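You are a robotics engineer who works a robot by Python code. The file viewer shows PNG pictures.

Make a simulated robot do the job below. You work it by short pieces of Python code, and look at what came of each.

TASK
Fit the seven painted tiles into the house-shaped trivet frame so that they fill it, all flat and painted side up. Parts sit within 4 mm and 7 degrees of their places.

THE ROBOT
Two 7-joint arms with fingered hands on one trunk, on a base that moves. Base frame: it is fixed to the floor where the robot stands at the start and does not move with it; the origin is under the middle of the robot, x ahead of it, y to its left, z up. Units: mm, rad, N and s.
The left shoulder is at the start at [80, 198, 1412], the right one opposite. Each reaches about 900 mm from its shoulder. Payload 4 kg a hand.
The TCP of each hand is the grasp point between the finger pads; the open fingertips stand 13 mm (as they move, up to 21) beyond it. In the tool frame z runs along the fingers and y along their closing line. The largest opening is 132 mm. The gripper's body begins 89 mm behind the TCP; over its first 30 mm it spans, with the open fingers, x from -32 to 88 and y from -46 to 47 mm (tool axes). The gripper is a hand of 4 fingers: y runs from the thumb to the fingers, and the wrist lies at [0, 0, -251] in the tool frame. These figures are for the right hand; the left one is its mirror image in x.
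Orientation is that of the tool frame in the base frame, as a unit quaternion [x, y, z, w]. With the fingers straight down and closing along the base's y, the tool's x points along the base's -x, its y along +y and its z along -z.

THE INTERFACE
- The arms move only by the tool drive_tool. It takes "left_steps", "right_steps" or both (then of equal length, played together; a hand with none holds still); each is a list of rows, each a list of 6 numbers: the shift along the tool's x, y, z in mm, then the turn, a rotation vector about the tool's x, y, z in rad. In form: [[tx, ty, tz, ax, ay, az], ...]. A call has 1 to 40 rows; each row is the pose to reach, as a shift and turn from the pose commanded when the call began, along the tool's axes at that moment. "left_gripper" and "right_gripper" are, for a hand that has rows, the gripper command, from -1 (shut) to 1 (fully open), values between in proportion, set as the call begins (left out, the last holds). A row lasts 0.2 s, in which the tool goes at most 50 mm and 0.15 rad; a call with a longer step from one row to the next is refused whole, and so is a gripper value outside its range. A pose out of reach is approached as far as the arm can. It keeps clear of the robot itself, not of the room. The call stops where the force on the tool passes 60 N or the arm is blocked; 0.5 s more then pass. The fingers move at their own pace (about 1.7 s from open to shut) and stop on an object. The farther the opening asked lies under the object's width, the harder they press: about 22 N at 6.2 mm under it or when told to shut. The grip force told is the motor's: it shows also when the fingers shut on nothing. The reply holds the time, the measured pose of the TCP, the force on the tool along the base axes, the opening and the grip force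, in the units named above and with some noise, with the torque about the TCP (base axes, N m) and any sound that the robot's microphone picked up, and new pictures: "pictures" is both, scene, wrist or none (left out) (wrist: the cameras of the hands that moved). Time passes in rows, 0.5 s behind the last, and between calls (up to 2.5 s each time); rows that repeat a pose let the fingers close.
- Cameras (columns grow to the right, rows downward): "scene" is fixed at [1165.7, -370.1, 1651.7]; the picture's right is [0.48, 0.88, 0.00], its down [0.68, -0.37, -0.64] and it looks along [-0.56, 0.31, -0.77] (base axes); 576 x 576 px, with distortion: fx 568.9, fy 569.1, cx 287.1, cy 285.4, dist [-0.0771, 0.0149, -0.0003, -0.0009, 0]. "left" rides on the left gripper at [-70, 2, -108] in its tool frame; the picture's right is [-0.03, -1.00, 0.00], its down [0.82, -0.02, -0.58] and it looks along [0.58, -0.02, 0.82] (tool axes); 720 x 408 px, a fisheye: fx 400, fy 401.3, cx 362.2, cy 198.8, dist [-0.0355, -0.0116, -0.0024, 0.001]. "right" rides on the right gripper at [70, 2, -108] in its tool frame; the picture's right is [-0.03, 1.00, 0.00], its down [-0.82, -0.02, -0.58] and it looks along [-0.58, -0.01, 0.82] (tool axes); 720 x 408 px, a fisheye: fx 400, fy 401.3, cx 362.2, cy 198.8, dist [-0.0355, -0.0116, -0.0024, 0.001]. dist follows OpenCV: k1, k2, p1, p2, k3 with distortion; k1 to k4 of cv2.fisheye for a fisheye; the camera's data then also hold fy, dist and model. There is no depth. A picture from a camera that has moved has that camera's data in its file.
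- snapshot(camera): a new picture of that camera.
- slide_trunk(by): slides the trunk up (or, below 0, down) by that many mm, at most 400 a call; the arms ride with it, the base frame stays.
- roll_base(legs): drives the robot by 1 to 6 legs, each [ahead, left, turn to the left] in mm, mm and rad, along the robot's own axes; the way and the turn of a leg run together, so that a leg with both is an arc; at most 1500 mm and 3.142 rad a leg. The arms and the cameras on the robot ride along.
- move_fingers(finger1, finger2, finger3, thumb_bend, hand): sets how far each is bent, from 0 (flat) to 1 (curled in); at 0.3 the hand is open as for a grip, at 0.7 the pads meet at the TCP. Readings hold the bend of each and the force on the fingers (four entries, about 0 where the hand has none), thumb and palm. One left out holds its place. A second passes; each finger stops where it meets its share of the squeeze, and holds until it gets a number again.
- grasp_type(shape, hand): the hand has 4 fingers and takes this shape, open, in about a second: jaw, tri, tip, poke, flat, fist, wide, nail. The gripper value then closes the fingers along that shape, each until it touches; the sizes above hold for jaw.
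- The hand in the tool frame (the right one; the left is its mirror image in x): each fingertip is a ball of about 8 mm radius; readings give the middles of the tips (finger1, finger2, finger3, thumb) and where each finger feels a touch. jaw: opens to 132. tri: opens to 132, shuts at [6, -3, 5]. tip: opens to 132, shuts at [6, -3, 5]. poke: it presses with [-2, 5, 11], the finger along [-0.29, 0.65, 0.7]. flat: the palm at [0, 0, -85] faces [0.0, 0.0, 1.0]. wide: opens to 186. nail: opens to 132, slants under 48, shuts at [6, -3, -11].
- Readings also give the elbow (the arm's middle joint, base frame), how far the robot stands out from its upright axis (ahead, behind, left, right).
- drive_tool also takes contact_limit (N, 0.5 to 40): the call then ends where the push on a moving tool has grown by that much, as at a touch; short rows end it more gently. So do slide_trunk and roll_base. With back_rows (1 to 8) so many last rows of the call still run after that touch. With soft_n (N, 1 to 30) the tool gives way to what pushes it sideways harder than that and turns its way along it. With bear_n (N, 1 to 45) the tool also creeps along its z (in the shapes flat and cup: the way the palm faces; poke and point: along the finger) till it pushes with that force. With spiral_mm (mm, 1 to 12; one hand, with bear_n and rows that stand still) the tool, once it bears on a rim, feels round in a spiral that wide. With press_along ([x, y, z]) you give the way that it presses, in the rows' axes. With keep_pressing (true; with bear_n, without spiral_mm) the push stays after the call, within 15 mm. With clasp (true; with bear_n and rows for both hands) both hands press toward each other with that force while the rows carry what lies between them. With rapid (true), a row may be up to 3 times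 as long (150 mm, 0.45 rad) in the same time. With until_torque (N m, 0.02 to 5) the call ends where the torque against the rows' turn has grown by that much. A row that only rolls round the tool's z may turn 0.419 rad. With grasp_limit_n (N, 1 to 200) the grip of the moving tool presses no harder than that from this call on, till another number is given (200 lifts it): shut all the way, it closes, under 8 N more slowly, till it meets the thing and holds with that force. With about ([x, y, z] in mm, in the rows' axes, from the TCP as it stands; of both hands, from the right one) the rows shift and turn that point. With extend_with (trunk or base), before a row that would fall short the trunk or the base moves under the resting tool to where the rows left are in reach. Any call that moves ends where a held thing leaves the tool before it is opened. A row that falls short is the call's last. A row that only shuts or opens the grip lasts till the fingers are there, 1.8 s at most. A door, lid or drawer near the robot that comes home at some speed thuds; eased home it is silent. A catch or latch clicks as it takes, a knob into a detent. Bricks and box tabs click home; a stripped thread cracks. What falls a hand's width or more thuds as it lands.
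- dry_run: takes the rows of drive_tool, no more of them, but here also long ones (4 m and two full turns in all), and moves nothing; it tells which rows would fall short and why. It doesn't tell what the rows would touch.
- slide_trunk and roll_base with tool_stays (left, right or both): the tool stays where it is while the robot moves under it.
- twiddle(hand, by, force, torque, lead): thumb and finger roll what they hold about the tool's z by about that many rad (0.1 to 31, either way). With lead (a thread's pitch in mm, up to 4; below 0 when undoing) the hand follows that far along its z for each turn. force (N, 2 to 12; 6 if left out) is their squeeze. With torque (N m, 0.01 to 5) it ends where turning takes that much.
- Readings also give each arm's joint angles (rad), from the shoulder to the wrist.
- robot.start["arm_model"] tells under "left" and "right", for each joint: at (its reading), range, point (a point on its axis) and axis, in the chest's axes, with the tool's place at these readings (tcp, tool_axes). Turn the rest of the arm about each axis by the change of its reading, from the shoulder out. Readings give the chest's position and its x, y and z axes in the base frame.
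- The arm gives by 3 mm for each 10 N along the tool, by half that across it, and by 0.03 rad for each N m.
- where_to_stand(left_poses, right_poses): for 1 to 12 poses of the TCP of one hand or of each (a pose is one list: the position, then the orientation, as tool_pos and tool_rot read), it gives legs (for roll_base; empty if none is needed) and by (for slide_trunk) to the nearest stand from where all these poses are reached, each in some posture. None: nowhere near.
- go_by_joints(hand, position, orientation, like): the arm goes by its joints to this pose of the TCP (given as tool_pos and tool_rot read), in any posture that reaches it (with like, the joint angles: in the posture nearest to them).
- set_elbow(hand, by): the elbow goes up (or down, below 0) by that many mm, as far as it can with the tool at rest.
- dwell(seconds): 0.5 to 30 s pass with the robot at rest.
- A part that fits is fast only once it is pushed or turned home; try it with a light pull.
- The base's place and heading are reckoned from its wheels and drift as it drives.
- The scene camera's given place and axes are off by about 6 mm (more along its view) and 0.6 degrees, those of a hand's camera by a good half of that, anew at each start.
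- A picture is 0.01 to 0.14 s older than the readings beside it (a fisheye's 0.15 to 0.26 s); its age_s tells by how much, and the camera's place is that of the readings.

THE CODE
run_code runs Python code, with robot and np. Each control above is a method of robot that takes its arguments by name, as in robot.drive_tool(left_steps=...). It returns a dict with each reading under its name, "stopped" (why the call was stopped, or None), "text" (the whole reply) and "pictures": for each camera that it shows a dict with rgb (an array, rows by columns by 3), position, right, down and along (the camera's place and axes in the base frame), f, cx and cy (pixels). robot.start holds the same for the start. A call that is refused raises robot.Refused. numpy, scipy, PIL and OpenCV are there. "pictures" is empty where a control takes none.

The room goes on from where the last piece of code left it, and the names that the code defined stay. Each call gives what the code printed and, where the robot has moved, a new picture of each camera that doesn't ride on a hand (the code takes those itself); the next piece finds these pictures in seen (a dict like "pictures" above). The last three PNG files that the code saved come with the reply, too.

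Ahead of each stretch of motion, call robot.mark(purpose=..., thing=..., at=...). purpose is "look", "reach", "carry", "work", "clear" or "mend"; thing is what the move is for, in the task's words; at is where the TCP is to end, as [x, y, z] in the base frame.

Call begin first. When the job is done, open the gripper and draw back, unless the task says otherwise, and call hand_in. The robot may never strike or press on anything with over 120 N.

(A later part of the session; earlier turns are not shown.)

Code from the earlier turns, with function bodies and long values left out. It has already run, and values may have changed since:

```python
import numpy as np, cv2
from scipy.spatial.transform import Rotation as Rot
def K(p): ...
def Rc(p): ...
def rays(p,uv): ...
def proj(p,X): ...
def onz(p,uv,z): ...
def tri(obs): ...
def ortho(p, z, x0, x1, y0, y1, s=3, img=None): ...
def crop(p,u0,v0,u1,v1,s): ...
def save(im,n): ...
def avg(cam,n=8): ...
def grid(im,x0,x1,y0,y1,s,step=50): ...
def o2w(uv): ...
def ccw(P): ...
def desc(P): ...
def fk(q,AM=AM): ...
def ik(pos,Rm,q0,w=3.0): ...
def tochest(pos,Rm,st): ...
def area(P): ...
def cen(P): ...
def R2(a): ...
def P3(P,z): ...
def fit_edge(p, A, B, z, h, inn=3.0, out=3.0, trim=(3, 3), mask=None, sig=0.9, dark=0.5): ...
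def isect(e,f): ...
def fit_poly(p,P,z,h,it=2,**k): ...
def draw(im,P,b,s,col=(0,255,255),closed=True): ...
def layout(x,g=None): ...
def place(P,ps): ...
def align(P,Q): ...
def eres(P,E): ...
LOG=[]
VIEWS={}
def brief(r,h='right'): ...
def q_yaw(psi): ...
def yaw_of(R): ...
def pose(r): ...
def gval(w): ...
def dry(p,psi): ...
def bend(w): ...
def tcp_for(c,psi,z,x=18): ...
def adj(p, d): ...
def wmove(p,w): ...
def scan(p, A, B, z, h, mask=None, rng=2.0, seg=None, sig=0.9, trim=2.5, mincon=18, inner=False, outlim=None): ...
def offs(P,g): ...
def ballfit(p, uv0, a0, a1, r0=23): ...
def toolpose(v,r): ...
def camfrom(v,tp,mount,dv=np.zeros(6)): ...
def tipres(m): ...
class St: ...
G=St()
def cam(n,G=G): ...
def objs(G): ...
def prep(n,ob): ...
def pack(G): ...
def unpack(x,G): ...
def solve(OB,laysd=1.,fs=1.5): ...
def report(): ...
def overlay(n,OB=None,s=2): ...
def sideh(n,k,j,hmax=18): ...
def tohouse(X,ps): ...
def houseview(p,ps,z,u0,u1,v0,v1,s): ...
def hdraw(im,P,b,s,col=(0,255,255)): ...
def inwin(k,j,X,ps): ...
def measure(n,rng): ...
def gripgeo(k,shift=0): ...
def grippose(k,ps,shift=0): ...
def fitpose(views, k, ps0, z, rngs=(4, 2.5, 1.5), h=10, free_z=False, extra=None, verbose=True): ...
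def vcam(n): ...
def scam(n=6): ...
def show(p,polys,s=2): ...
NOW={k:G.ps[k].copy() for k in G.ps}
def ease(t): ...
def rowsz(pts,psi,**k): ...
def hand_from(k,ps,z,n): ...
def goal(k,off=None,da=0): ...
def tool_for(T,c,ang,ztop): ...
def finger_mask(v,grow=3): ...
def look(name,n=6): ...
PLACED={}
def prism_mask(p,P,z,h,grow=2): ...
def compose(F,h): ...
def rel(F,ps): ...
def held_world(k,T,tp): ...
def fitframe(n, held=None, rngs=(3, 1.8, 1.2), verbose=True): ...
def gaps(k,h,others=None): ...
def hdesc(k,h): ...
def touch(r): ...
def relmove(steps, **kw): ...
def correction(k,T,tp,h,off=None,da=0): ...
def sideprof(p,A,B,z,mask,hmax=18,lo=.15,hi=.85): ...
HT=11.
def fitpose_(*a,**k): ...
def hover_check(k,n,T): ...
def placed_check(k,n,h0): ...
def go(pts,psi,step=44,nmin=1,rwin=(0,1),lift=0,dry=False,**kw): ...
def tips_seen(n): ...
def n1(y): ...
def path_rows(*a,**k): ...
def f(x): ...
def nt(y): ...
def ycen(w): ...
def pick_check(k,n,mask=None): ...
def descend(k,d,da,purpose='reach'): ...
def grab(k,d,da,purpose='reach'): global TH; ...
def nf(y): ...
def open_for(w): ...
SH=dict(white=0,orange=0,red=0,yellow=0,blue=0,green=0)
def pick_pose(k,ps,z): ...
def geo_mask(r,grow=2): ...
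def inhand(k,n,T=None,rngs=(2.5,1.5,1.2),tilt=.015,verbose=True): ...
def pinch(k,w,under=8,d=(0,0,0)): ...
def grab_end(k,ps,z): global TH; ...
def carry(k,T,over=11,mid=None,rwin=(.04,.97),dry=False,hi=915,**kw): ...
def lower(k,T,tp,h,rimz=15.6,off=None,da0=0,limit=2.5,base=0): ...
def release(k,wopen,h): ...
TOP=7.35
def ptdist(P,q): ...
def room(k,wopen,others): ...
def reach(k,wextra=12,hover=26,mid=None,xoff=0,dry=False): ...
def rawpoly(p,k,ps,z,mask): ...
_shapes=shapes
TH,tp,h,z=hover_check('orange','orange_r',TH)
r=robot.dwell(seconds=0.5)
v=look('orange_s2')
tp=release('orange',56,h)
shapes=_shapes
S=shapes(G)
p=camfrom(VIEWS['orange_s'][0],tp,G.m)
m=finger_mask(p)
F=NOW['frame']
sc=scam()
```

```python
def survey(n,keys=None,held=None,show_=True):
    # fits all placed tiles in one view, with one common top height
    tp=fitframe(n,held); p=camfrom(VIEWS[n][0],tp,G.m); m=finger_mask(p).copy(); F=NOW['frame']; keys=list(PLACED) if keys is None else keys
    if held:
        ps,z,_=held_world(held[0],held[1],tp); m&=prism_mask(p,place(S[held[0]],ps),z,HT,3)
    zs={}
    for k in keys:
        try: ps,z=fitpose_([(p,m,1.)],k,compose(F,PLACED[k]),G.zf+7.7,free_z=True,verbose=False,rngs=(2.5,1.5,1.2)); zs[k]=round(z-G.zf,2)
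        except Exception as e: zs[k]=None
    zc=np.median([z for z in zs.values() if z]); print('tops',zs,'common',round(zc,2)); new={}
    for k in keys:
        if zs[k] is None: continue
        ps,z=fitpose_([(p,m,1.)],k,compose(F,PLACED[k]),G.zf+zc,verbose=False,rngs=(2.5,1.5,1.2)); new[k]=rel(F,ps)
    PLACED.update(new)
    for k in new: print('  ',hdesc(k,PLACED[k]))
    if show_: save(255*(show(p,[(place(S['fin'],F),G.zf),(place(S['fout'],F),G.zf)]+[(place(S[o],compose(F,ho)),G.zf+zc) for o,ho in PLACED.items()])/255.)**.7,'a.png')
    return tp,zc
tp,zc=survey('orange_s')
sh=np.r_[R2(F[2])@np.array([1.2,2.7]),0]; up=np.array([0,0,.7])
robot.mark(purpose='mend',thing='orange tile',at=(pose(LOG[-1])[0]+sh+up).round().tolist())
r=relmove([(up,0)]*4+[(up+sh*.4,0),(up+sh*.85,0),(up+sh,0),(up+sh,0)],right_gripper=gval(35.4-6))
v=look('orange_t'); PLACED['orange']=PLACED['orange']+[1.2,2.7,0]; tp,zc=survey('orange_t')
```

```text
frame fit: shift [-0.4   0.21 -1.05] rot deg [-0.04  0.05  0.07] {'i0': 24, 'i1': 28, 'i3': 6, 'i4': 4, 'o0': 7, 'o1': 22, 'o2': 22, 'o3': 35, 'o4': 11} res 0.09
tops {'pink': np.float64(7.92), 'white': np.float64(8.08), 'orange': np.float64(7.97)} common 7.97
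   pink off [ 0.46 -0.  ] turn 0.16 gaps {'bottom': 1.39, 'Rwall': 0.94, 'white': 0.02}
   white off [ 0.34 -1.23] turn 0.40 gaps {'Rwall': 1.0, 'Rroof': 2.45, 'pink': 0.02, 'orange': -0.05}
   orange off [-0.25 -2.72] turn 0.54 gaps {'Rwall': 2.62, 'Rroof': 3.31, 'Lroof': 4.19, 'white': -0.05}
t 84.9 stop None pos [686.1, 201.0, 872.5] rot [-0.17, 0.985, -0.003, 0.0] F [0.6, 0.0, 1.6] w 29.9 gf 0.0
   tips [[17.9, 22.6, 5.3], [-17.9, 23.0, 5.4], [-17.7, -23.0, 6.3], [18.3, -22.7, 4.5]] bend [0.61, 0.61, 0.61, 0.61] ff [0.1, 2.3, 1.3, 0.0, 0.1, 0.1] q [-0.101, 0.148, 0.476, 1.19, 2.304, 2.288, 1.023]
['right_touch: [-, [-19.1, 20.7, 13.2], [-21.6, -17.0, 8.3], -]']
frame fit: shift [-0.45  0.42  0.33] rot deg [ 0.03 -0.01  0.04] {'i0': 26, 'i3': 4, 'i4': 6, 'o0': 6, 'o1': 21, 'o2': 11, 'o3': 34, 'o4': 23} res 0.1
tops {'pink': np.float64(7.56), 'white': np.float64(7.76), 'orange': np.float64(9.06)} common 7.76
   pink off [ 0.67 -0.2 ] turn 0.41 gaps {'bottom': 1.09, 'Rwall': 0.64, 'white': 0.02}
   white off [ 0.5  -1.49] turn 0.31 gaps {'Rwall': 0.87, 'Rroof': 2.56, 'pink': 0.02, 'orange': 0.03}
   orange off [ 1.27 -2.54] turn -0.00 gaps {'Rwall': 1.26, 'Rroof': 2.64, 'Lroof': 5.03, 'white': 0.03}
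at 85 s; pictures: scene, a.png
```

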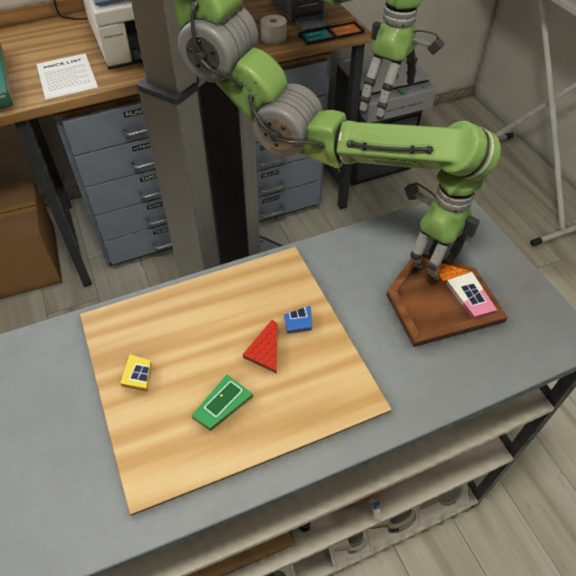

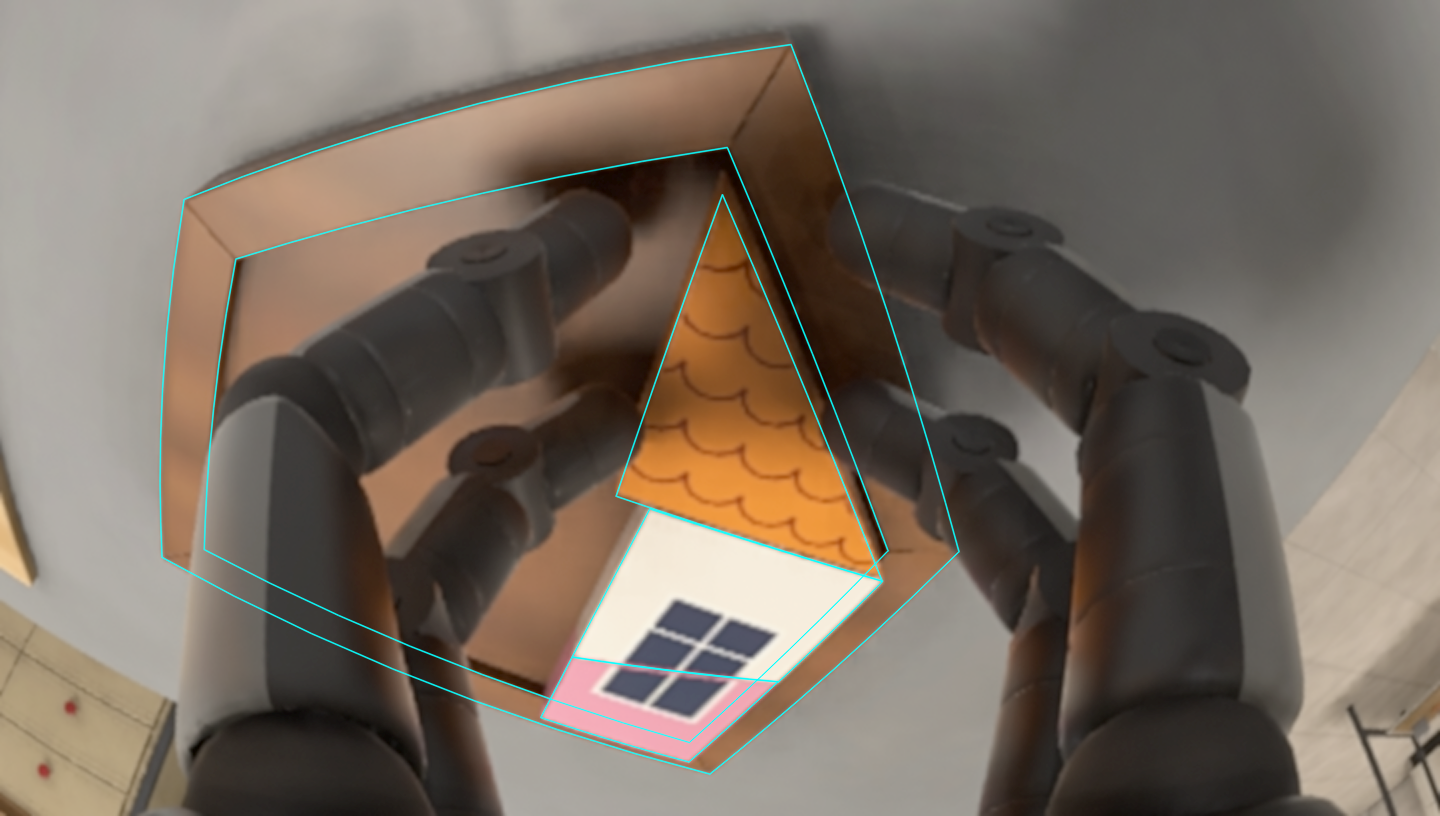

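```python
sh=np.r_[R2(F[2])@np.array([-.2,2.6]),0]; up=np.array([0,0,1.0])
robot.mark(purpose='mend',thing='orange tile',at=(pose(LOG[-1])[0]+sh+up).round().tolist())
r=relmove([(up,0)]*4+[(up+sh*.4,0),(up+sh*.85,0),(up+sh,0),(up+sh,0)],right_gripper=gval(35.4-10))
v=look('orange_u'); PLACED['orange']=PLACED['orange']+[0,1.5,0]; tp,zc=survey('orange_u')
T=inhand('orange','orange_u',(tp[1].inv()*Rot.from_euler('z',F[2]),tp[1].inv().apply(np.r_[cen(place(S['orange'],compose(F,PLACED['orange']))),G.zf+zc]-tp[0])),tilt=.05); ps,z,Rw=held_world('orange',T,tp); print(hdesc('orange',rel(F,ps)),z-G.zf)
```

```text
t 86.8 stop None pos [682.4, 202.3, 875.9] rot [-0.171, 0.985, -0.003, 0.002] F [0.7, 0.2, 3.5] w 24.5 gf 0.1
   tips [[18.0, 19.5, 4.9], [-18.0, 21.4, 4.9], [-18.1, -21.2, 5.1], [18.1, -20.0, 6.0]] bend [0.62, 0.62, 0.62, 0.63] ff [0.0, 0.0, 3.2, 0.1, 0.0, 0.1] q [-0.108, 0.141, 0.485, 1.197, 2.293, 2.299, 1.021]
['right_touch: [-, -, [-20.5, -17.7, 10.9], -]']
frame fit: shift [-1.    0.41  0.16] rot deg [-0.08 -0.04  0.03] {'i0': 27, 'i3': 3, 'i4': 6, 'o0': 5, 'o1': 21, 'o2': 10, 'o3': 34, 'o4': 23} res 0.09
tops {'pink': np.float64(7.9), 'white': np.float64(7.78), 'orange': np.float64(8.96)} common 7.9
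   pink off [ 0.6  -0.07] turn 0.26 gaps {'bottom': 1.28, 'Rwall': 0.76, 'white': 0.11}
   white off [ 0.4  -1.34] turn 0.24 gaps {'Rwall': 0.98, 'Rroof': 2.5, 'pink': 0.11, 'orange': 0.04}
   orange off [ 2.01 -2.38] turn 0.06 gaps {'Rwall': 0.5, 'Rroof': 2.01, 'Lroof': 5.36, 'white': 0.04}
orange in hand: centre [-26.89   1.07   9.27] tilt deg [-0.1 -0.3] u-axis -30.82 pts [15 10 18] res 0.06
orange off [ 1.74 -1.7 ] turn 0.30 gaps {'Rwall': 0.7, 'Rroof': 1.46, 'Lroof': 4.64, 'white': 0.87} 8.858524282268604
at 87 s; pictures: scene, a.png
```

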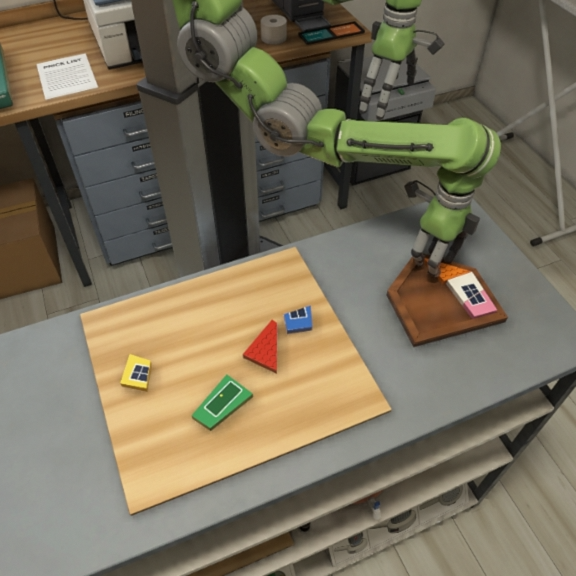

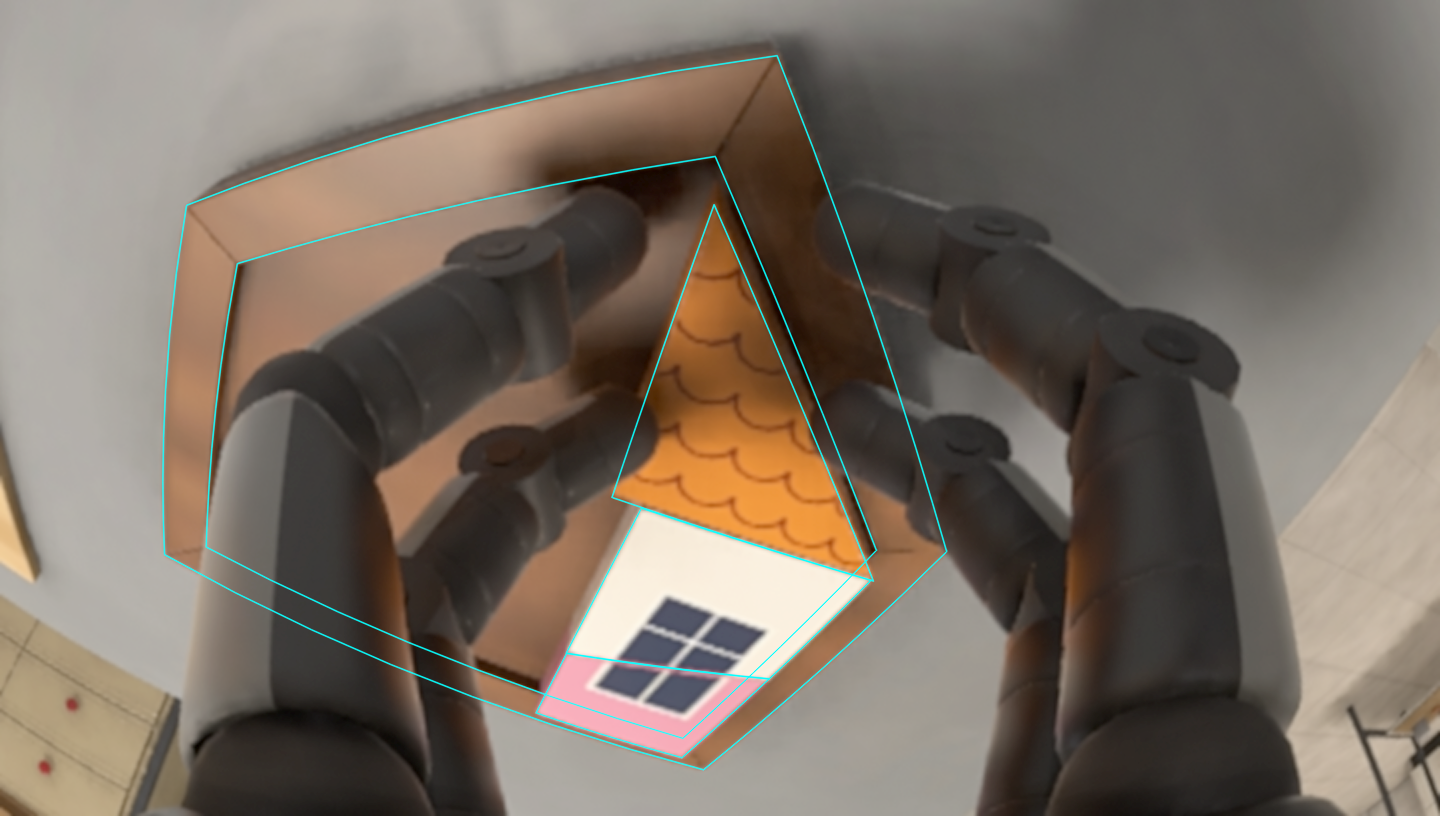

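```python
Po=place(S['orange'],PLACED['orange']); Pw=place(S['white'],PLACED['white']); cor=Po[2]; print(Po.round(1),Pw.round(1))
from scipy.optimize import fsolve
b3=fsolve(lambda q:[ptdist(Pw,q)-9.0,np.linalg.norm(q-cor)-10.0],cor+[-2,-10]); print(b3)
W=66; p0,R0_=pose(LOG[-1]); pt,Rt=tp
tgt=np.r_[place(b3[None],F)[0],0]-Rt.apply([-18,-(W/2+8),0]); d=tgt-pt; d[2]=0; dz=np.array([0,0,-(pt[2]-G.zf-14.0)-1.0])
print(d,dz)
for x in (18,-18):
    for y in (1,-1):
        q=tohouse(pt+d+Rt.apply([x,y*(W/2+8),0]),F)[0]; print(x,y,q.round(1),round(ptdist(Po,q),1),round(ptdist(Pw,q),1),round(ptdist(S['fout'],q),1),round(ptdist(S['fin'],q),1))
robot.mark(purpose='mend',thing='orange tile',at=(p0+d+dz).round().tolist())
r=relmove([(d*0,0),(d*.05,0),(d*.25,0),(d*.6,0),(d*.9+dz*.2,0),(d+dz*.7,0),(d+dz,0),(d+dz,0)],right_gripper=gval(W))
v=look('orange_v'); tp,zc=survey('orange_v'); pt,Rt=tp
q=tohouse(pt+Rt.apply([-18,r['right_fingertips'][2][1],5]),F)[0]; Po=place(S['orange'],PLACED['orange']); print('finger3',q,'to corner',Po[2]-q,'white',ptdist(Pw,q),'rim z',pt[2]-G.zf)
```

```text
[[ 75.   92.7]
 [  2.6 150.5]
 [ 14.5  87.3]] [[74.6 49.6]
 [74.4 92.6]
 [20.9 87.6]
 [26.  33. ]]
[12.80030639 77.40819557]
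[23.48031343 18.62912237  0.        ] [ 0.          0.         -5.04891995]
18 1 [ 64.4 150.6] 38.6 58.7 21.3 36.6
18 -1 [ -5.8 108.2] 16.1 33.7 48.4 33.1
-18 1 [ 83.  119.8] 26.2 28.6 8.8 24.1
-18 -1 [12.8 77.4] 10.0 9.0 68.1 52.8
t 89.2 stop None pos [705.2, 220.8, 869.0] rot [-0.171, 0.985, -0.003, 0.0] F [-0.1, -0.8, -0.1] w 65.4 gf 0.0
   tips [[17.6, 41.2, 4.6], [-17.4, 40.9, 4.3], [-19.0, -41.0, 4.6], [18.0, -41.9, 5.3]] bend [0.5, 0.5, 0.5, 0.51] ff [0.0, 0.0, 0.1, 0.1, 0.0, 0.0] q [-0.11, 0.276, 0.403, 1.089, 2.354, 2.21, 1.08]
[]
frame fit: shift [-0.13 -0.12  0.13] rot deg [-0.04  0.02  0.05] {'i0': 11, 'i3': 2, 'i4': 17, 'o0': 7, 'o1': 25, 'o2': 25, 'o3': 7, 'o4': 27} res 0.07
tops {'pink': np.float64(7.4), 'white': np.float64(7.26), 'orange': np.float64(8.56)} common 7.4
   pink off [ 0.92 -1.1 ] turn 0.24 gaps {'bottom': 0.25, 'Rwall': 0.45, 'white': 0.48}
   white off [ 0.77 -1.95] turn 0.29 gaps {'Rwall': 0.6, 'Rroof': 2.75, 'pink': 0.48, 'orange': 0.24}
   orange off [ 2.02 -2.62] turn -0.18 gaps {'Rwall': 0.57, 'Rroof': 2.09, 'Lroof': 5.56, 'white': 0.24}
finger3 [12.37077223 77.71042346] to corner [2.06596447 9.37433714] white 9.39975485046955 rim z 12.29073292693738
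at 89 s; pictures: scene, a.png
```

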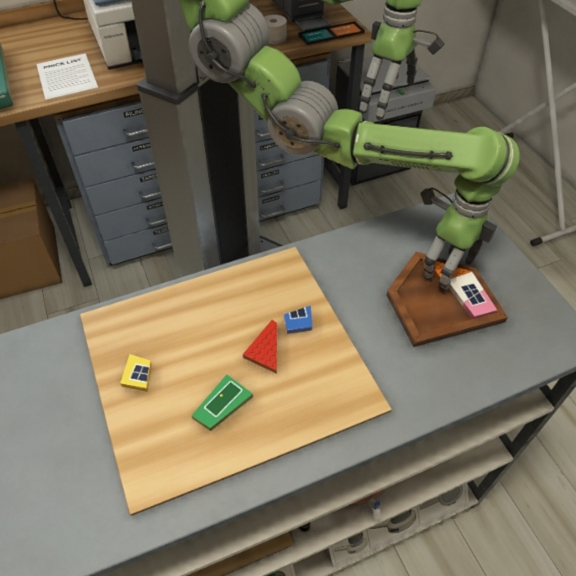

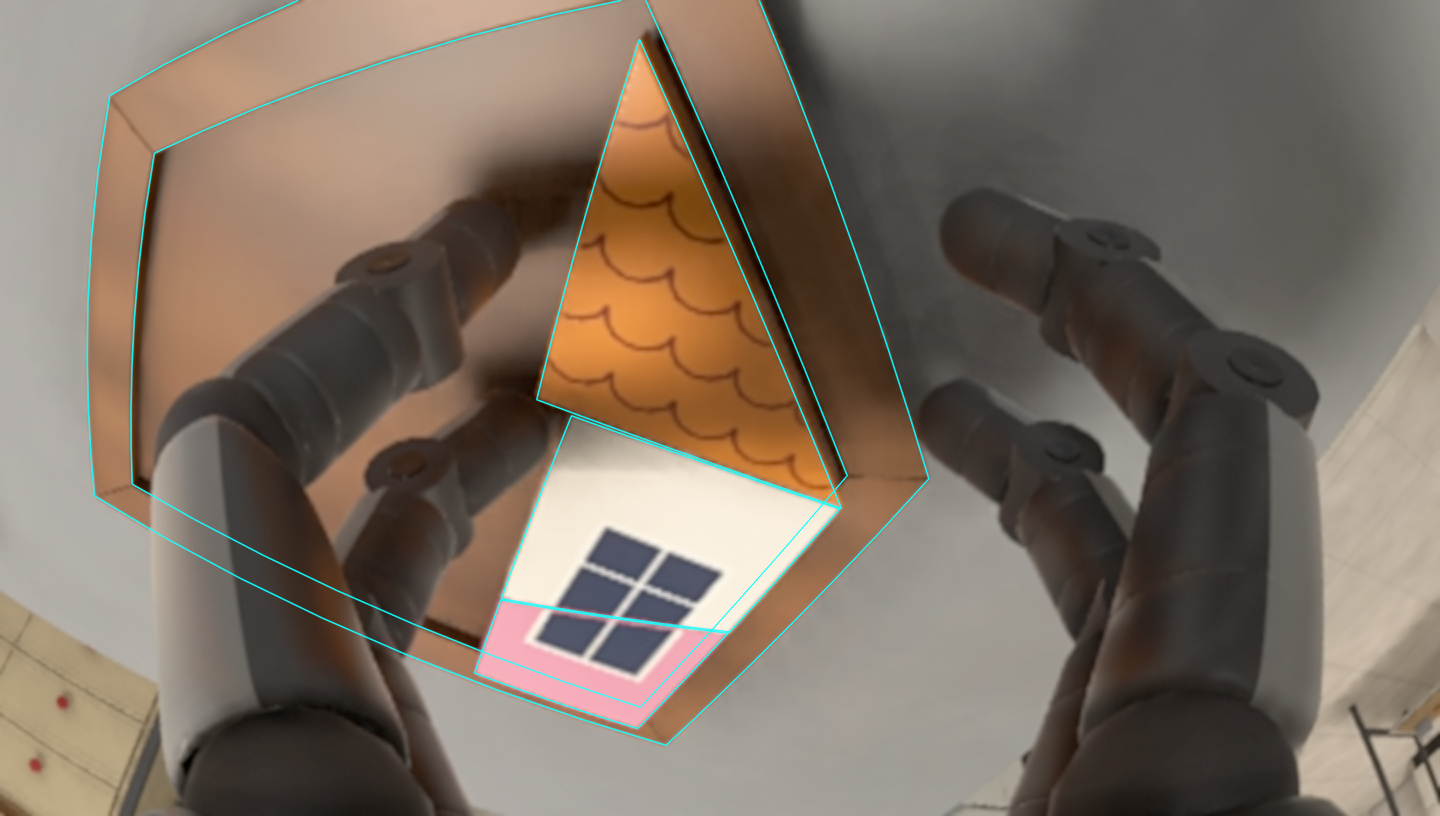

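```python
sh=np.r_[R2(F[2])@np.array([0,4.5]),0]
robot.mark(purpose='mend',thing='orange tile',at=(pose(LOG[-1])[0]+sh).round().tolist())
r=relmove([(sh*u,0) for u in (.3,.62,.9,1,1)],contact_limit=3)
v=look('orange_w'); PLACED['orange']=PLACED['orange']+[-.3,1.8,0]; tp,zc=survey('orange_w'); pt,Rt=tp
q=tohouse(pt+Rt.apply([-18,r['right_fingertips'][2][1],5]),F)[0]; Po=place(S['orange'],PLACED['orange']); print('finger3',q,'corner',Po[2],'rim z',pt[2]-G.zf,'green gaps',gaps('green',np.zeros(3)),'red gaps',gaps('red',np.zeros(3)))
```

```text
t 90.4 stop None pos [702.0, 222.7, 868.7] rot [-0.171, 0.985, -0.003, 0.001] F [0.6, -0.3, 0.5] w 65.8 gf 0.1
   tips [[17.6, 41.2, 4.6], [-17.4, 40.9, 4.3], [-17.5, -41.8, 5.1], [18.0, -41.9, 5.3]] bend [0.5, 0.5, 0.5, 0.51] ff [0.0, 0.0, 0.7, 0.0, 0.1, 0.0] q [-0.119, 0.264, 0.407, 1.1, 2.351, 2.213, 1.086]
['right_touch: [-, -, [-13.4, -36.7, 5.2], -]']
frame fit: shift [-1.12  0.07  0.41] rot deg [-0.03  0.05 -0.01] {'i0': 13, 'i3': 1, 'i4': 16, 'o0': 6, 'o1': 24, 'o2': 28, 'o3': 10, 'o4': 26} res 0.11
tops {'pink': np.float64(7.52), 'white': np.float64(7.36), 'orange': np.float64(9.84)} common 7.52
   pink off [ 0.82 -0.96] turn 0.27 gaps {'bottom': 0.38, 'Rwall': 0.54, 'white': 0.33}
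   white off [ 0.68 -1.93] turn 0.11 gaps {'Rwall': 0.74, 'Rroof': 2.8, 'pink': 0.33, 'orange': 0.72}
   orange off [ 2.33 -1.44] turn -1.19 gaps {'Rwall': 0.58, 'Rroof': 0.15, 'Lroof': 4.9, 'white': 0.72}
finger3 [12.41198508 81.86233899] corner [14.34937808 88.55997007] rim z 11.38039334424559 green gaps {'bottom': 1.45, 'pink': 1.97, 'white': 1.77, 'orange': -0.05} red gaps {'Rroof': 2.31, 'Lroof': 1.45, 'Lwall': 1.45, 'orange': 2.96}
at 90 s; pictures: scene, a.png
```

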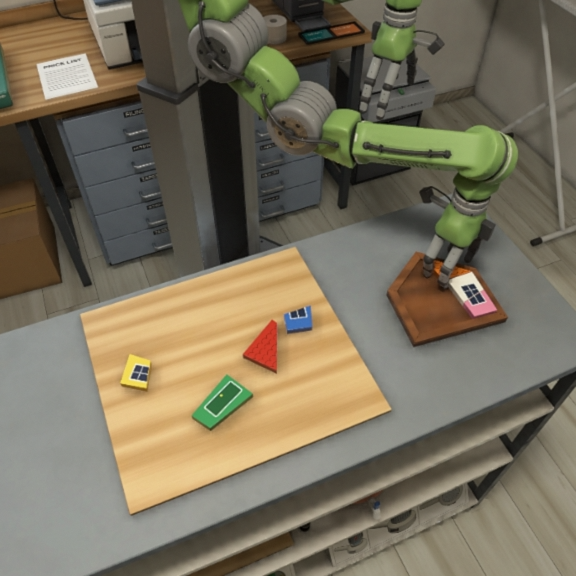

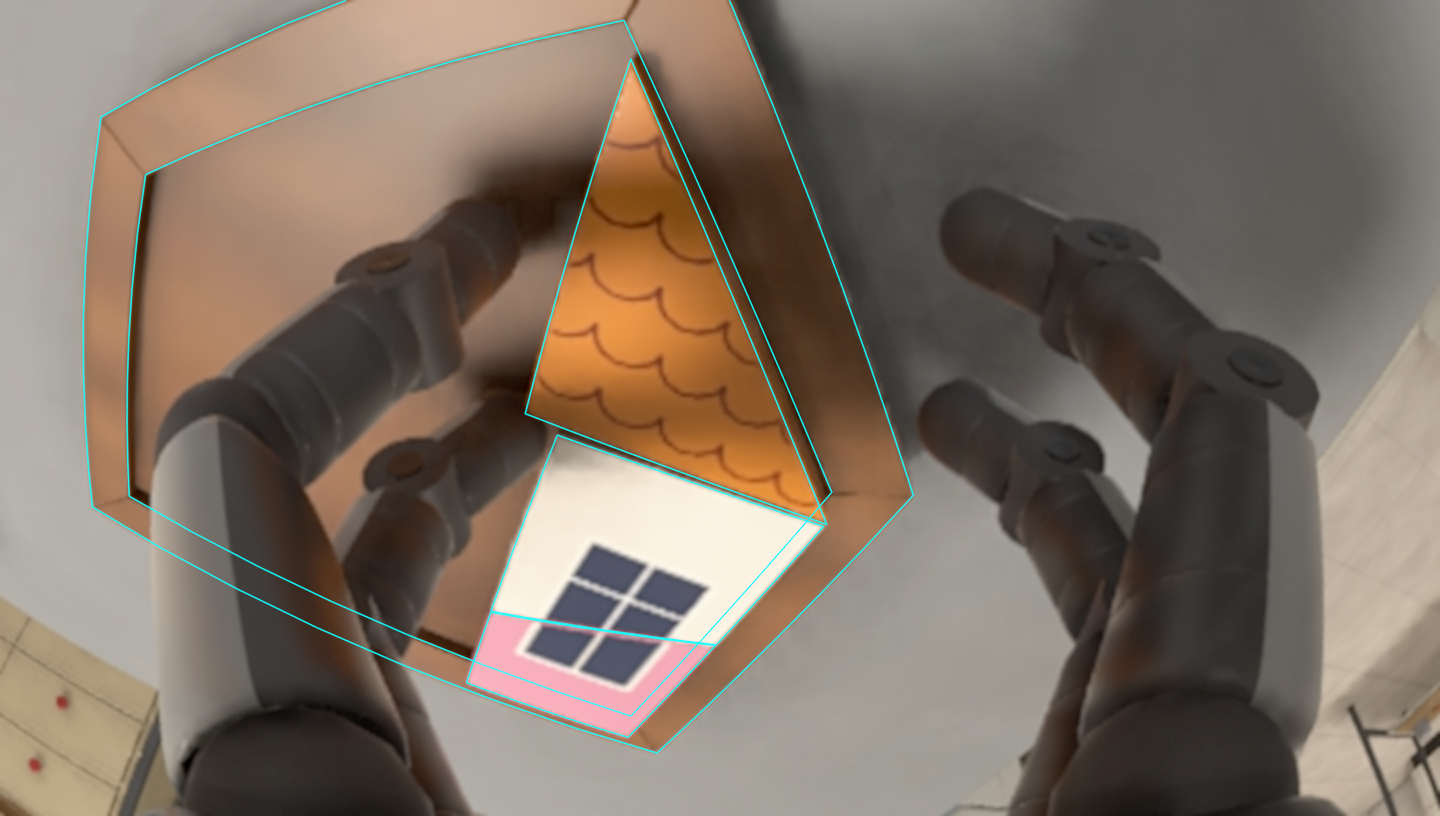

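```python
sh=np.r_[R2(F[2])@np.array([-1.4,1.7]),0]
r=relmove([(sh*u,0) for u in (.4,.8,1,1)],contact_limit=3)
v=look('orange_x'); PLACED['orange']=PLACED['orange']+[-.8,1.0,0]; tp,zc=survey('orange_x'); pt,Rt=tp
q=tohouse(pt+Rt.apply([-18,r['right_fingertips'][2][1],5]),F)[0]; Po=place(S['orange'],PLACED['orange']); print('finger3',q,'corner',Po[2],'rim z',pt[2]-G.zf,'green gaps',gaps('green',np.zeros(3)),'red gaps',gaps('red',np.zeros(3)))
```

```text
t 91.5 stop None pos [699.9, 220.7, 869.2] rot [-0.171, 0.985, -0.003, 0.001] F [0.6, -1.6, 0.8] w 65.7 gf 0.2
   tips [[17.6, 41.2, 4.6], [-17.4, 40.9, 4.3], [-17.4, -41.3, 5.1], [18.0, -41.9, 5.3]] bend [0.5, 0.5, 0.5, 0.51] ff [0.1, 0.0, 1.1, 0.0, 0.0, 0.1] q [-0.117, 0.253, 0.414, 1.11, 2.347, 2.22, 1.08]
['right_touch: [-, -, [-13.8, -34.8, 5.5], -]']
frame fit: shift [-0.56  0.08 -0.02] rot deg [-0.04  0.1   0.04] {'i0': 17, 'i3': 2, 'i4': 14, 'o0': 6, 'o1': 24, 'o2': 28, 'o3': 11, 'o4': 26} res 0.1
tops {'pink': np.float64(7.31), 'white': np.float64(7.39), 'orange': np.float64(12.38)} common 7.39
   pink off [ 0.89 -1.15] turn 0.13 gaps {'bottom': 0.25, 'Rwall': 0.52, 'white': 0.61}
   white off [ 0.81 -1.85] turn 0.20 gaps {'Rwall': 0.59, 'Rroof': 2.66, 'pink': 0.61, 'orange': 2.66}
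   orange off [ 1.99 -0.11] turn -0.24 gaps {'Rwall': 0.62, 'Rroof': 0.11, 'Lroof': 3.59, 'white': 2.66}
finger3 [10.96638951 83.4926683 ] corner [14.38721167 89.6082563 ] rim z 11.591913283877375 green gaps {'bottom': 1.45, 'pink': 2.06, 'white': 1.86, 'orange': 1.07} red gaps {'Rroof': 2.31, 'Lroof': 1.45, 'Lwall': 1.45, 'orange': 3.16}
at 92 s; pictures: scene, a.png
```

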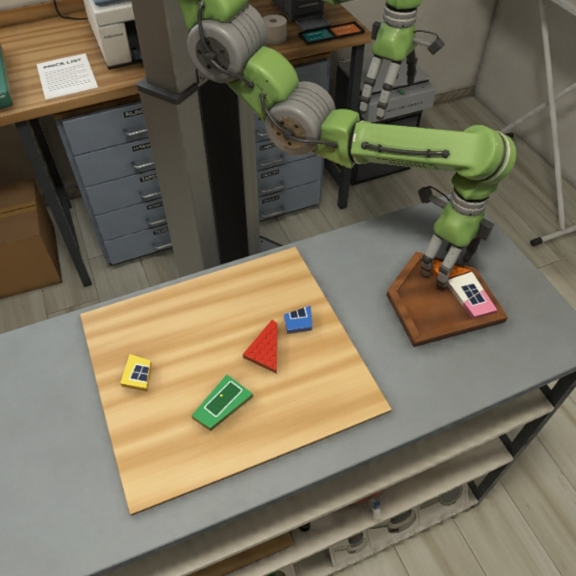

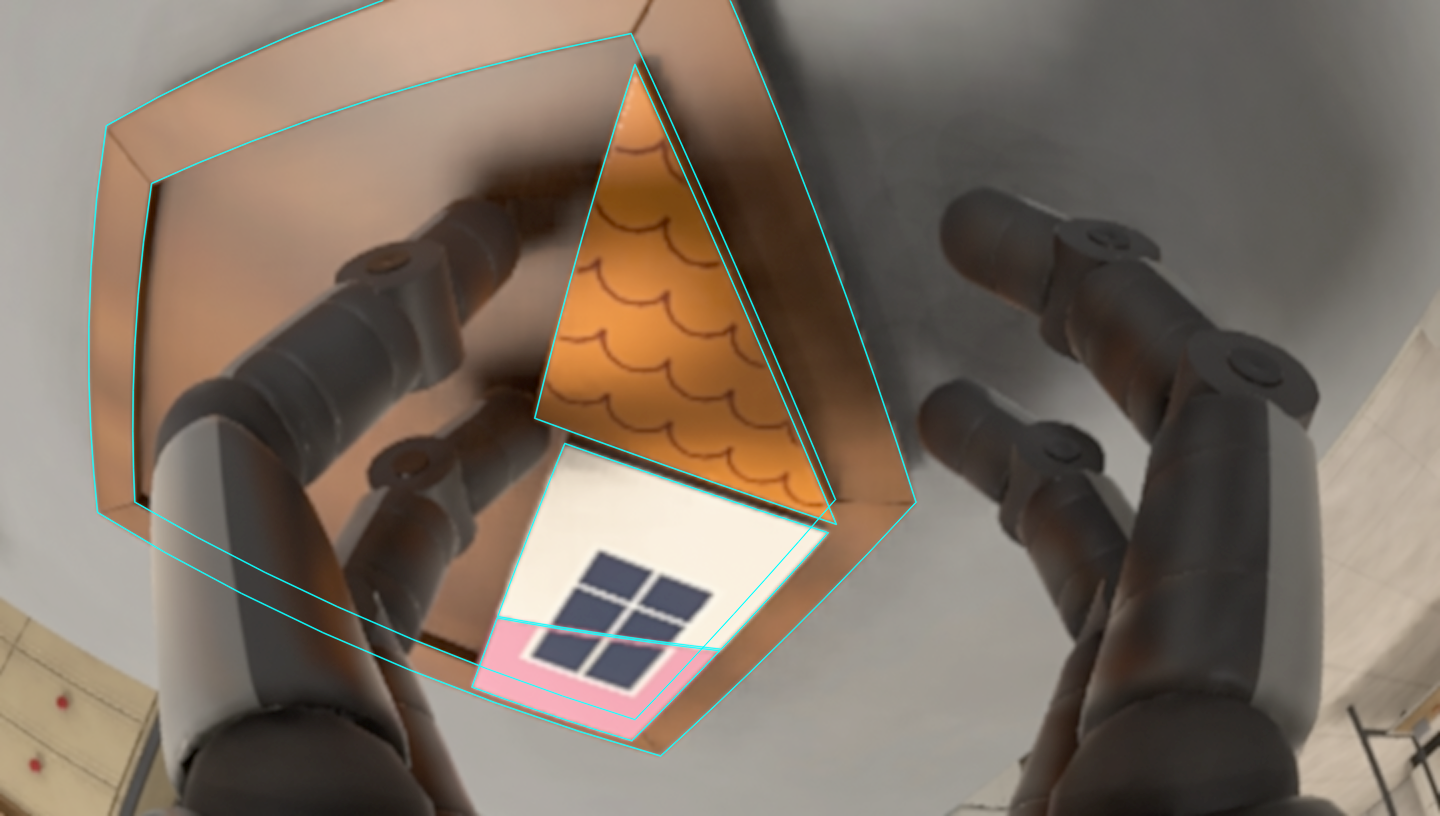

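```python
def go2(pre,pts,psi,rwin=(.04,.97),step=44,dry=False,**kw):
    # pre: world shifts (from the pose now) to pass first
    p0,R0_=pose(LOG[-1]); up=np.array(pre[-1],float); rows=path_rows(p0+up,R0_,pts,psi,step=step,rwin=rwin); u=np.r_[R0_.inv().apply(up),0,0,0]
    rows=[[float(a) for a in np.r_[R0_.inv().apply(x),0,0,0]] for x in pre]+[[float(a) for a in np.array(x)+u] for x in rows]
    t=robot.dry_run(right_steps=rows)['text'].split('\n')[0]
    if dry: print(len(rows),t,(p0+R0_.apply(np.array(rows)[:,:3])).round(0).tolist()); return
    if not t.startswith('every row is in reach'): raise RuntimeError(t)
    r=robot.drive_tool(right_steps=rows,**kw); brief(r); return r
bk=np.r_[R2(F[2])@np.array([-.8,-2.5]),0]
robot.mark(purpose='clear',thing='orange tile',at=(pose(LOG[-1])[0]+bk+[0,0,16]).round().tolist())
pts,psi,w=reach('red')
r=go2([bk,bk+[0,0,4],bk+[0,0,16]],pts,psi)
v=look('red_h4'); ps,z,d,da,w=pick_check('red','red_h4')
sc=scam(10)
def scene_survey(sc):
    F=NOW['frame']; ob=[]
    for k in PLACED:
        ps,z=fitpose_([(sc,None,.7)],k,compose(F,PLACED[k]),G.zf+7.3,verbose=False,rngs=(2.5,2)); print('  scene',hdesc(k,rel(F,ps)))
    im=show(sc,[(place(S['fin'],F),G.zf),(place(S['fout'],F),G.zf)]+[(place(S[o],compose(F,ho)),G.zf+7.3) for o,ho in PLACED.items()],10)[2400:3550,3750:5200]; save(im,'b.png')
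scene_survey(sc)
```

```text
t 95.8 stop None pos [679.6, -142.9, 887.4] rot [0.382, 0.924, 0.0, -0.002] F [0.1, 0.2, -0.3] w 65.8 gf 0.1
   tips [[17.6, 41.2, 4.6], [-17.4, 40.9, 4.3], [-17.4, -41.3, 5.1], [18.0, -41.9, 5.3]] bend [0.5, 0.5, 0.5, 0.51] ff [0.1, 0.0, 0.1, 0.0, 0.0, 0.0] q [0.731, -0.161, 0.597, 1.504, 2.136, 2.529, 1.143]
expected [ 695.64 -156.73]
red centre [ 694.5  -157.25] ang -66.9 z 858.36 pts [ 2 24 18 25] res 0.1
to go [ -0.68  -1.38 -24.86] yaw -0.14 w 42.6
  scene pink off [ 1.48 -1.25] turn 0.32 gaps {'bottom': 0.08, 'Rwall': -0.14, 'white': 0.85}
  scene white off [ 0.99 -2.11] turn -0.04 gaps {'Rwall': 0.45, 'Rroof': 2.76, 'pink': 0.28, 'orange': 3.05}
  scene orange off [1.14 1.1 ] turn 0.42 gaps {'Rwall': 1.26, 'Rroof': -0.45, 'Lroof': 2.08, 'white': 4.22}
at 96 s; pictures: scene, a.png, b.png
```

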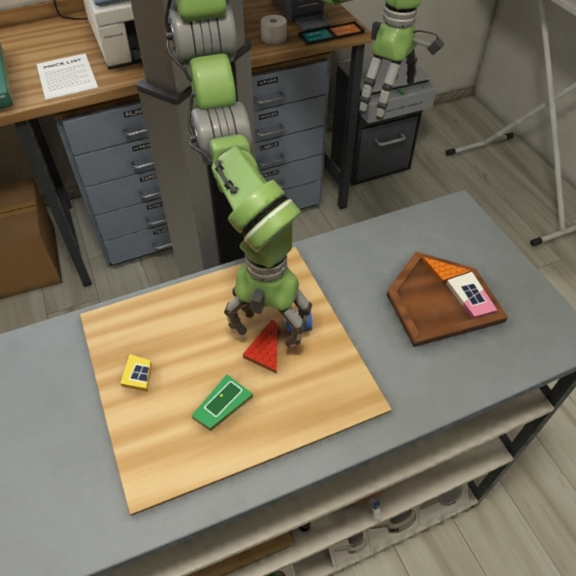

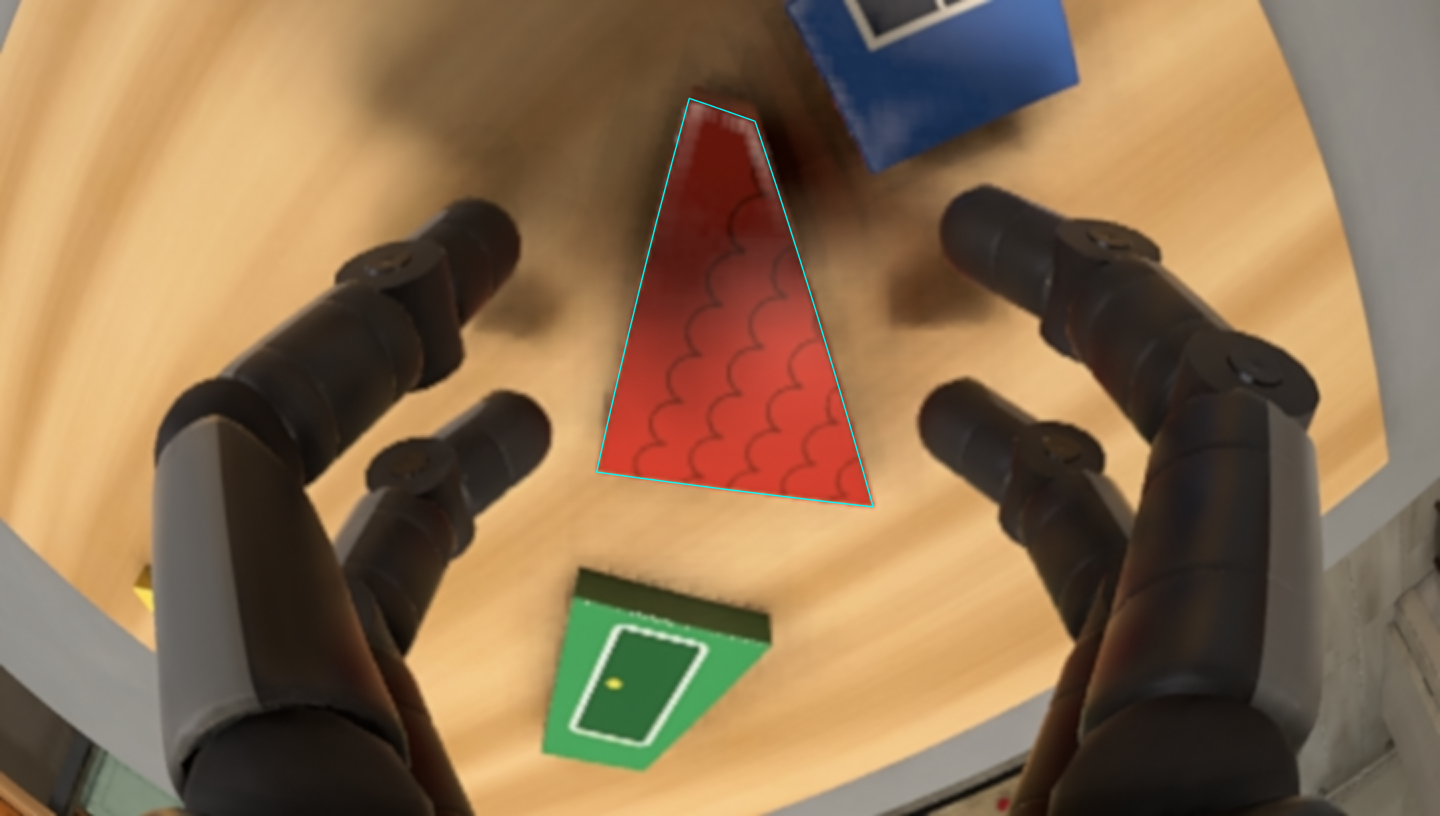

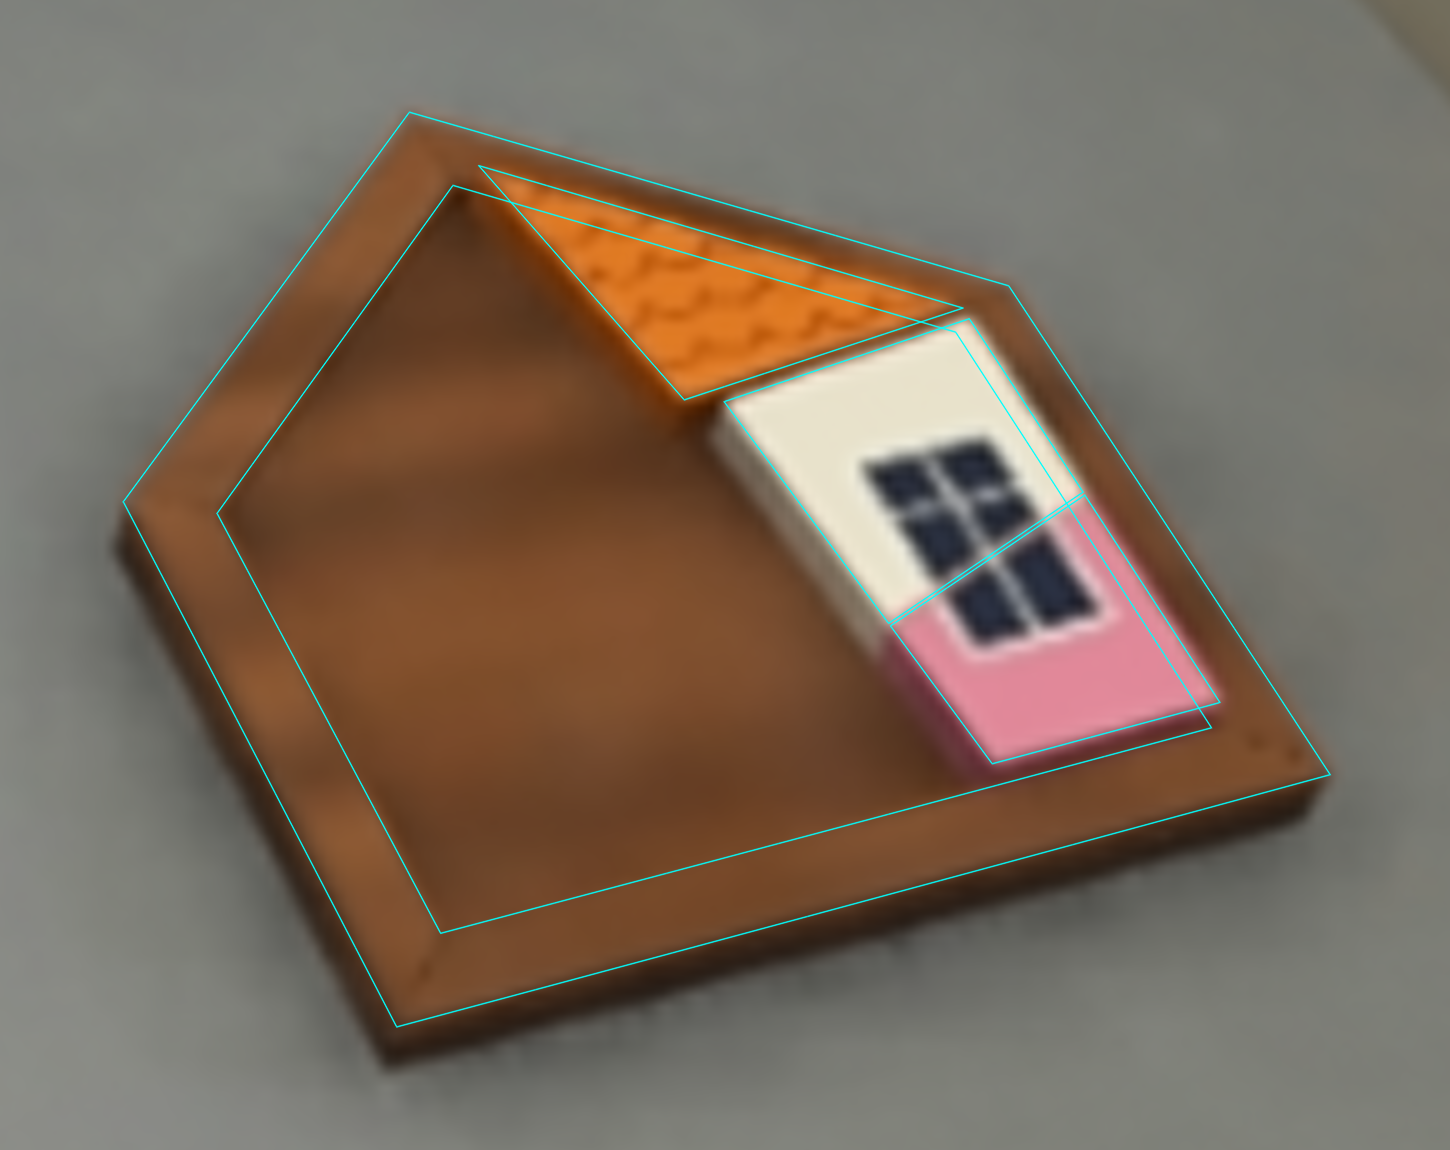

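```python
p=vcam('red_h4'); m=finger_mask(p); zs=[fitpose_([(p,m,1.)],k,NOW[k],G.zt,free_z=True)[1] for k in ['green','blue']]
def pick_fixed(k,n,z):
    p=vcam(n); ps,_=fitpose_([(p,finger_mask(p),1.)],k,NOW[k],z); tgt,psi,w=pick_pose(k,ps,z); pt,Rt=toolpose(*VIEWS[n]); da=np.radians((psi-yaw_of(Rt)+180)%360-180)
    print('to go',(tgt-pt).round(2),'yaw',round(np.degrees(da),2),'w',round(w,1)); return ps,z,tgt-pt,da,w
ps,z,d,da,w=pick_fixed('red','red_h4',859.2)
room('red',w+11,['red','blue'])
def descend(k,d,da,purpose='reach',**kw):
    p0,R0_=pose(LOG[-1]); dl=np.r_[d[:2],0]; dv=np.r_[0,0,d[2]]
    robot.mark(purpose=purpose,thing=k+' tile',at=(p0+d).round().tolist())
    return relmove([(dl*.7+dv*.22,da*.7),(dl+dv*.55,da),(dl+dv*.85,da),(dl+dv*.98,da),(dl+dv,da)],**kw)
```

```text
green centre [ 752.5  -262.18] ang -157.33 z 859.34 pts [ 8  6 12 13] res 0.11
blue centre [671.69 -80.54] ang 72.18 z 859.61 pts [ 8 12  4  0] res 0.03
red centre [ 693.89 -156.79] ang -66.95 z 859.2 pts [ 2 24 18 25] res 0.11
to go [ -1.27  -0.91 -24.02] yaw -0.18 w 42.6
18 1 {'red': np.float64(15.7), 'blue': np.float64(-2.6)}
18 -1 {'red': np.float64(15.7), 'blue': np.float64(48.2)}
-18 1 {'red': np.float64(5.3), 'blue': np.float64(30.9)}
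-18 -1 {'red': np.float64(5.3), 'blue': np.float64(64.9)}
at 96 s; pictures: a.png
```

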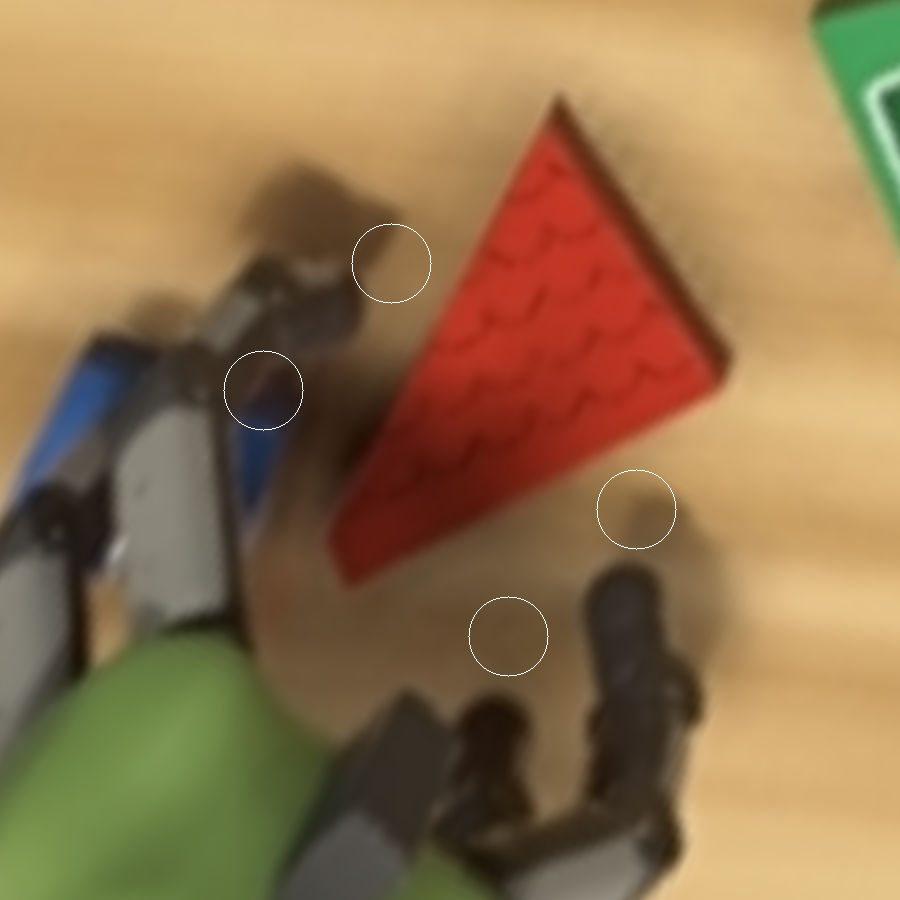

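```python
SH['red']=-8
ps,z,d,da,w=pick_fixed('red','red_h4',859.4)
room('red',w+10,['red','blue']); room('red',w-10,['blue'])
r=descend('red',d,da,right_gripper=gval(w+10))
v=look('red_d'); out=pick_check('red','red_d'); p=vcam('red_d'); zs=[fitpose_([(p,finger_mask(p),1.)],k,NOW[k],G.zt,free_z=True)[1] for k in ['green','blue']]; print(toolpose(*VIEWS['red_d'])[0])
```

```text
red centre [ 693.75 -156.69] ang -66.96 z 859.4 pts [ 2 24 18 25] res 0.12
to go [  4.23  -6.47 -23.82] yaw -0.19 w 47.4
18 1 {'red': np.float64(15.2), 'blue': np.float64(5.4)}
18 -1 {'red': np.float64(15.2), 'blue': np.float64(53.6)}
-18 1 {'red': np.float64(4.8), 'blue': np.float64(39.1)}
-18 -1 {'red': np.float64(4.8), 'blue': np.float64(70.9)}
18 1 {'blue': np.float64(2.2)}
18 -1 {'blue': np.float64(44.7)}
-18 1 {'blue': np.float64(38.2)}
-18 -1 {'blue': np.float64(63.1)}
t 97.2 stop None pos [684.3, -149.4, 863.6] rot [0.386, 0.922, 0.001, -0.002] F [0.1, 0.4, 0.1] w 57.5 gf 0.2
   tips [[17.9, 36.9, 4.9], [-18.4, 36.9, 5.8], [-17.5, -37.0, 6.1], [17.6, -36.5, 4.8]] bend [0.53, 0.53, 0.53, 0.53] ff [0.0, 0.1, 0.1, 0.1, 0.0, 0.1] q [0.747, -0.113, 0.501, 1.492, 2.227, 2.409, 1.229]
[]
expected [ 695.64 -156.73]
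red centre [ 696.26 -157.08] ang -66.99 z 858.61 pts [ 2 22 19 25] res 0.08
to go [ 2.21 -0.62 -0.78] yaw 0.22 w 47.4
green centre [ 755.46 -262.99] ang -157.2 z 858.21 pts [ 8  0 10 14] res 0.06
blue centre [673.77 -80.82] ang 72.17 z 859.28 pts [ 7 10  3  0] res 0.03
[ 684.45293395 -148.63646809  863.49766936]
at 97 s; pictures: scene, a.png
```

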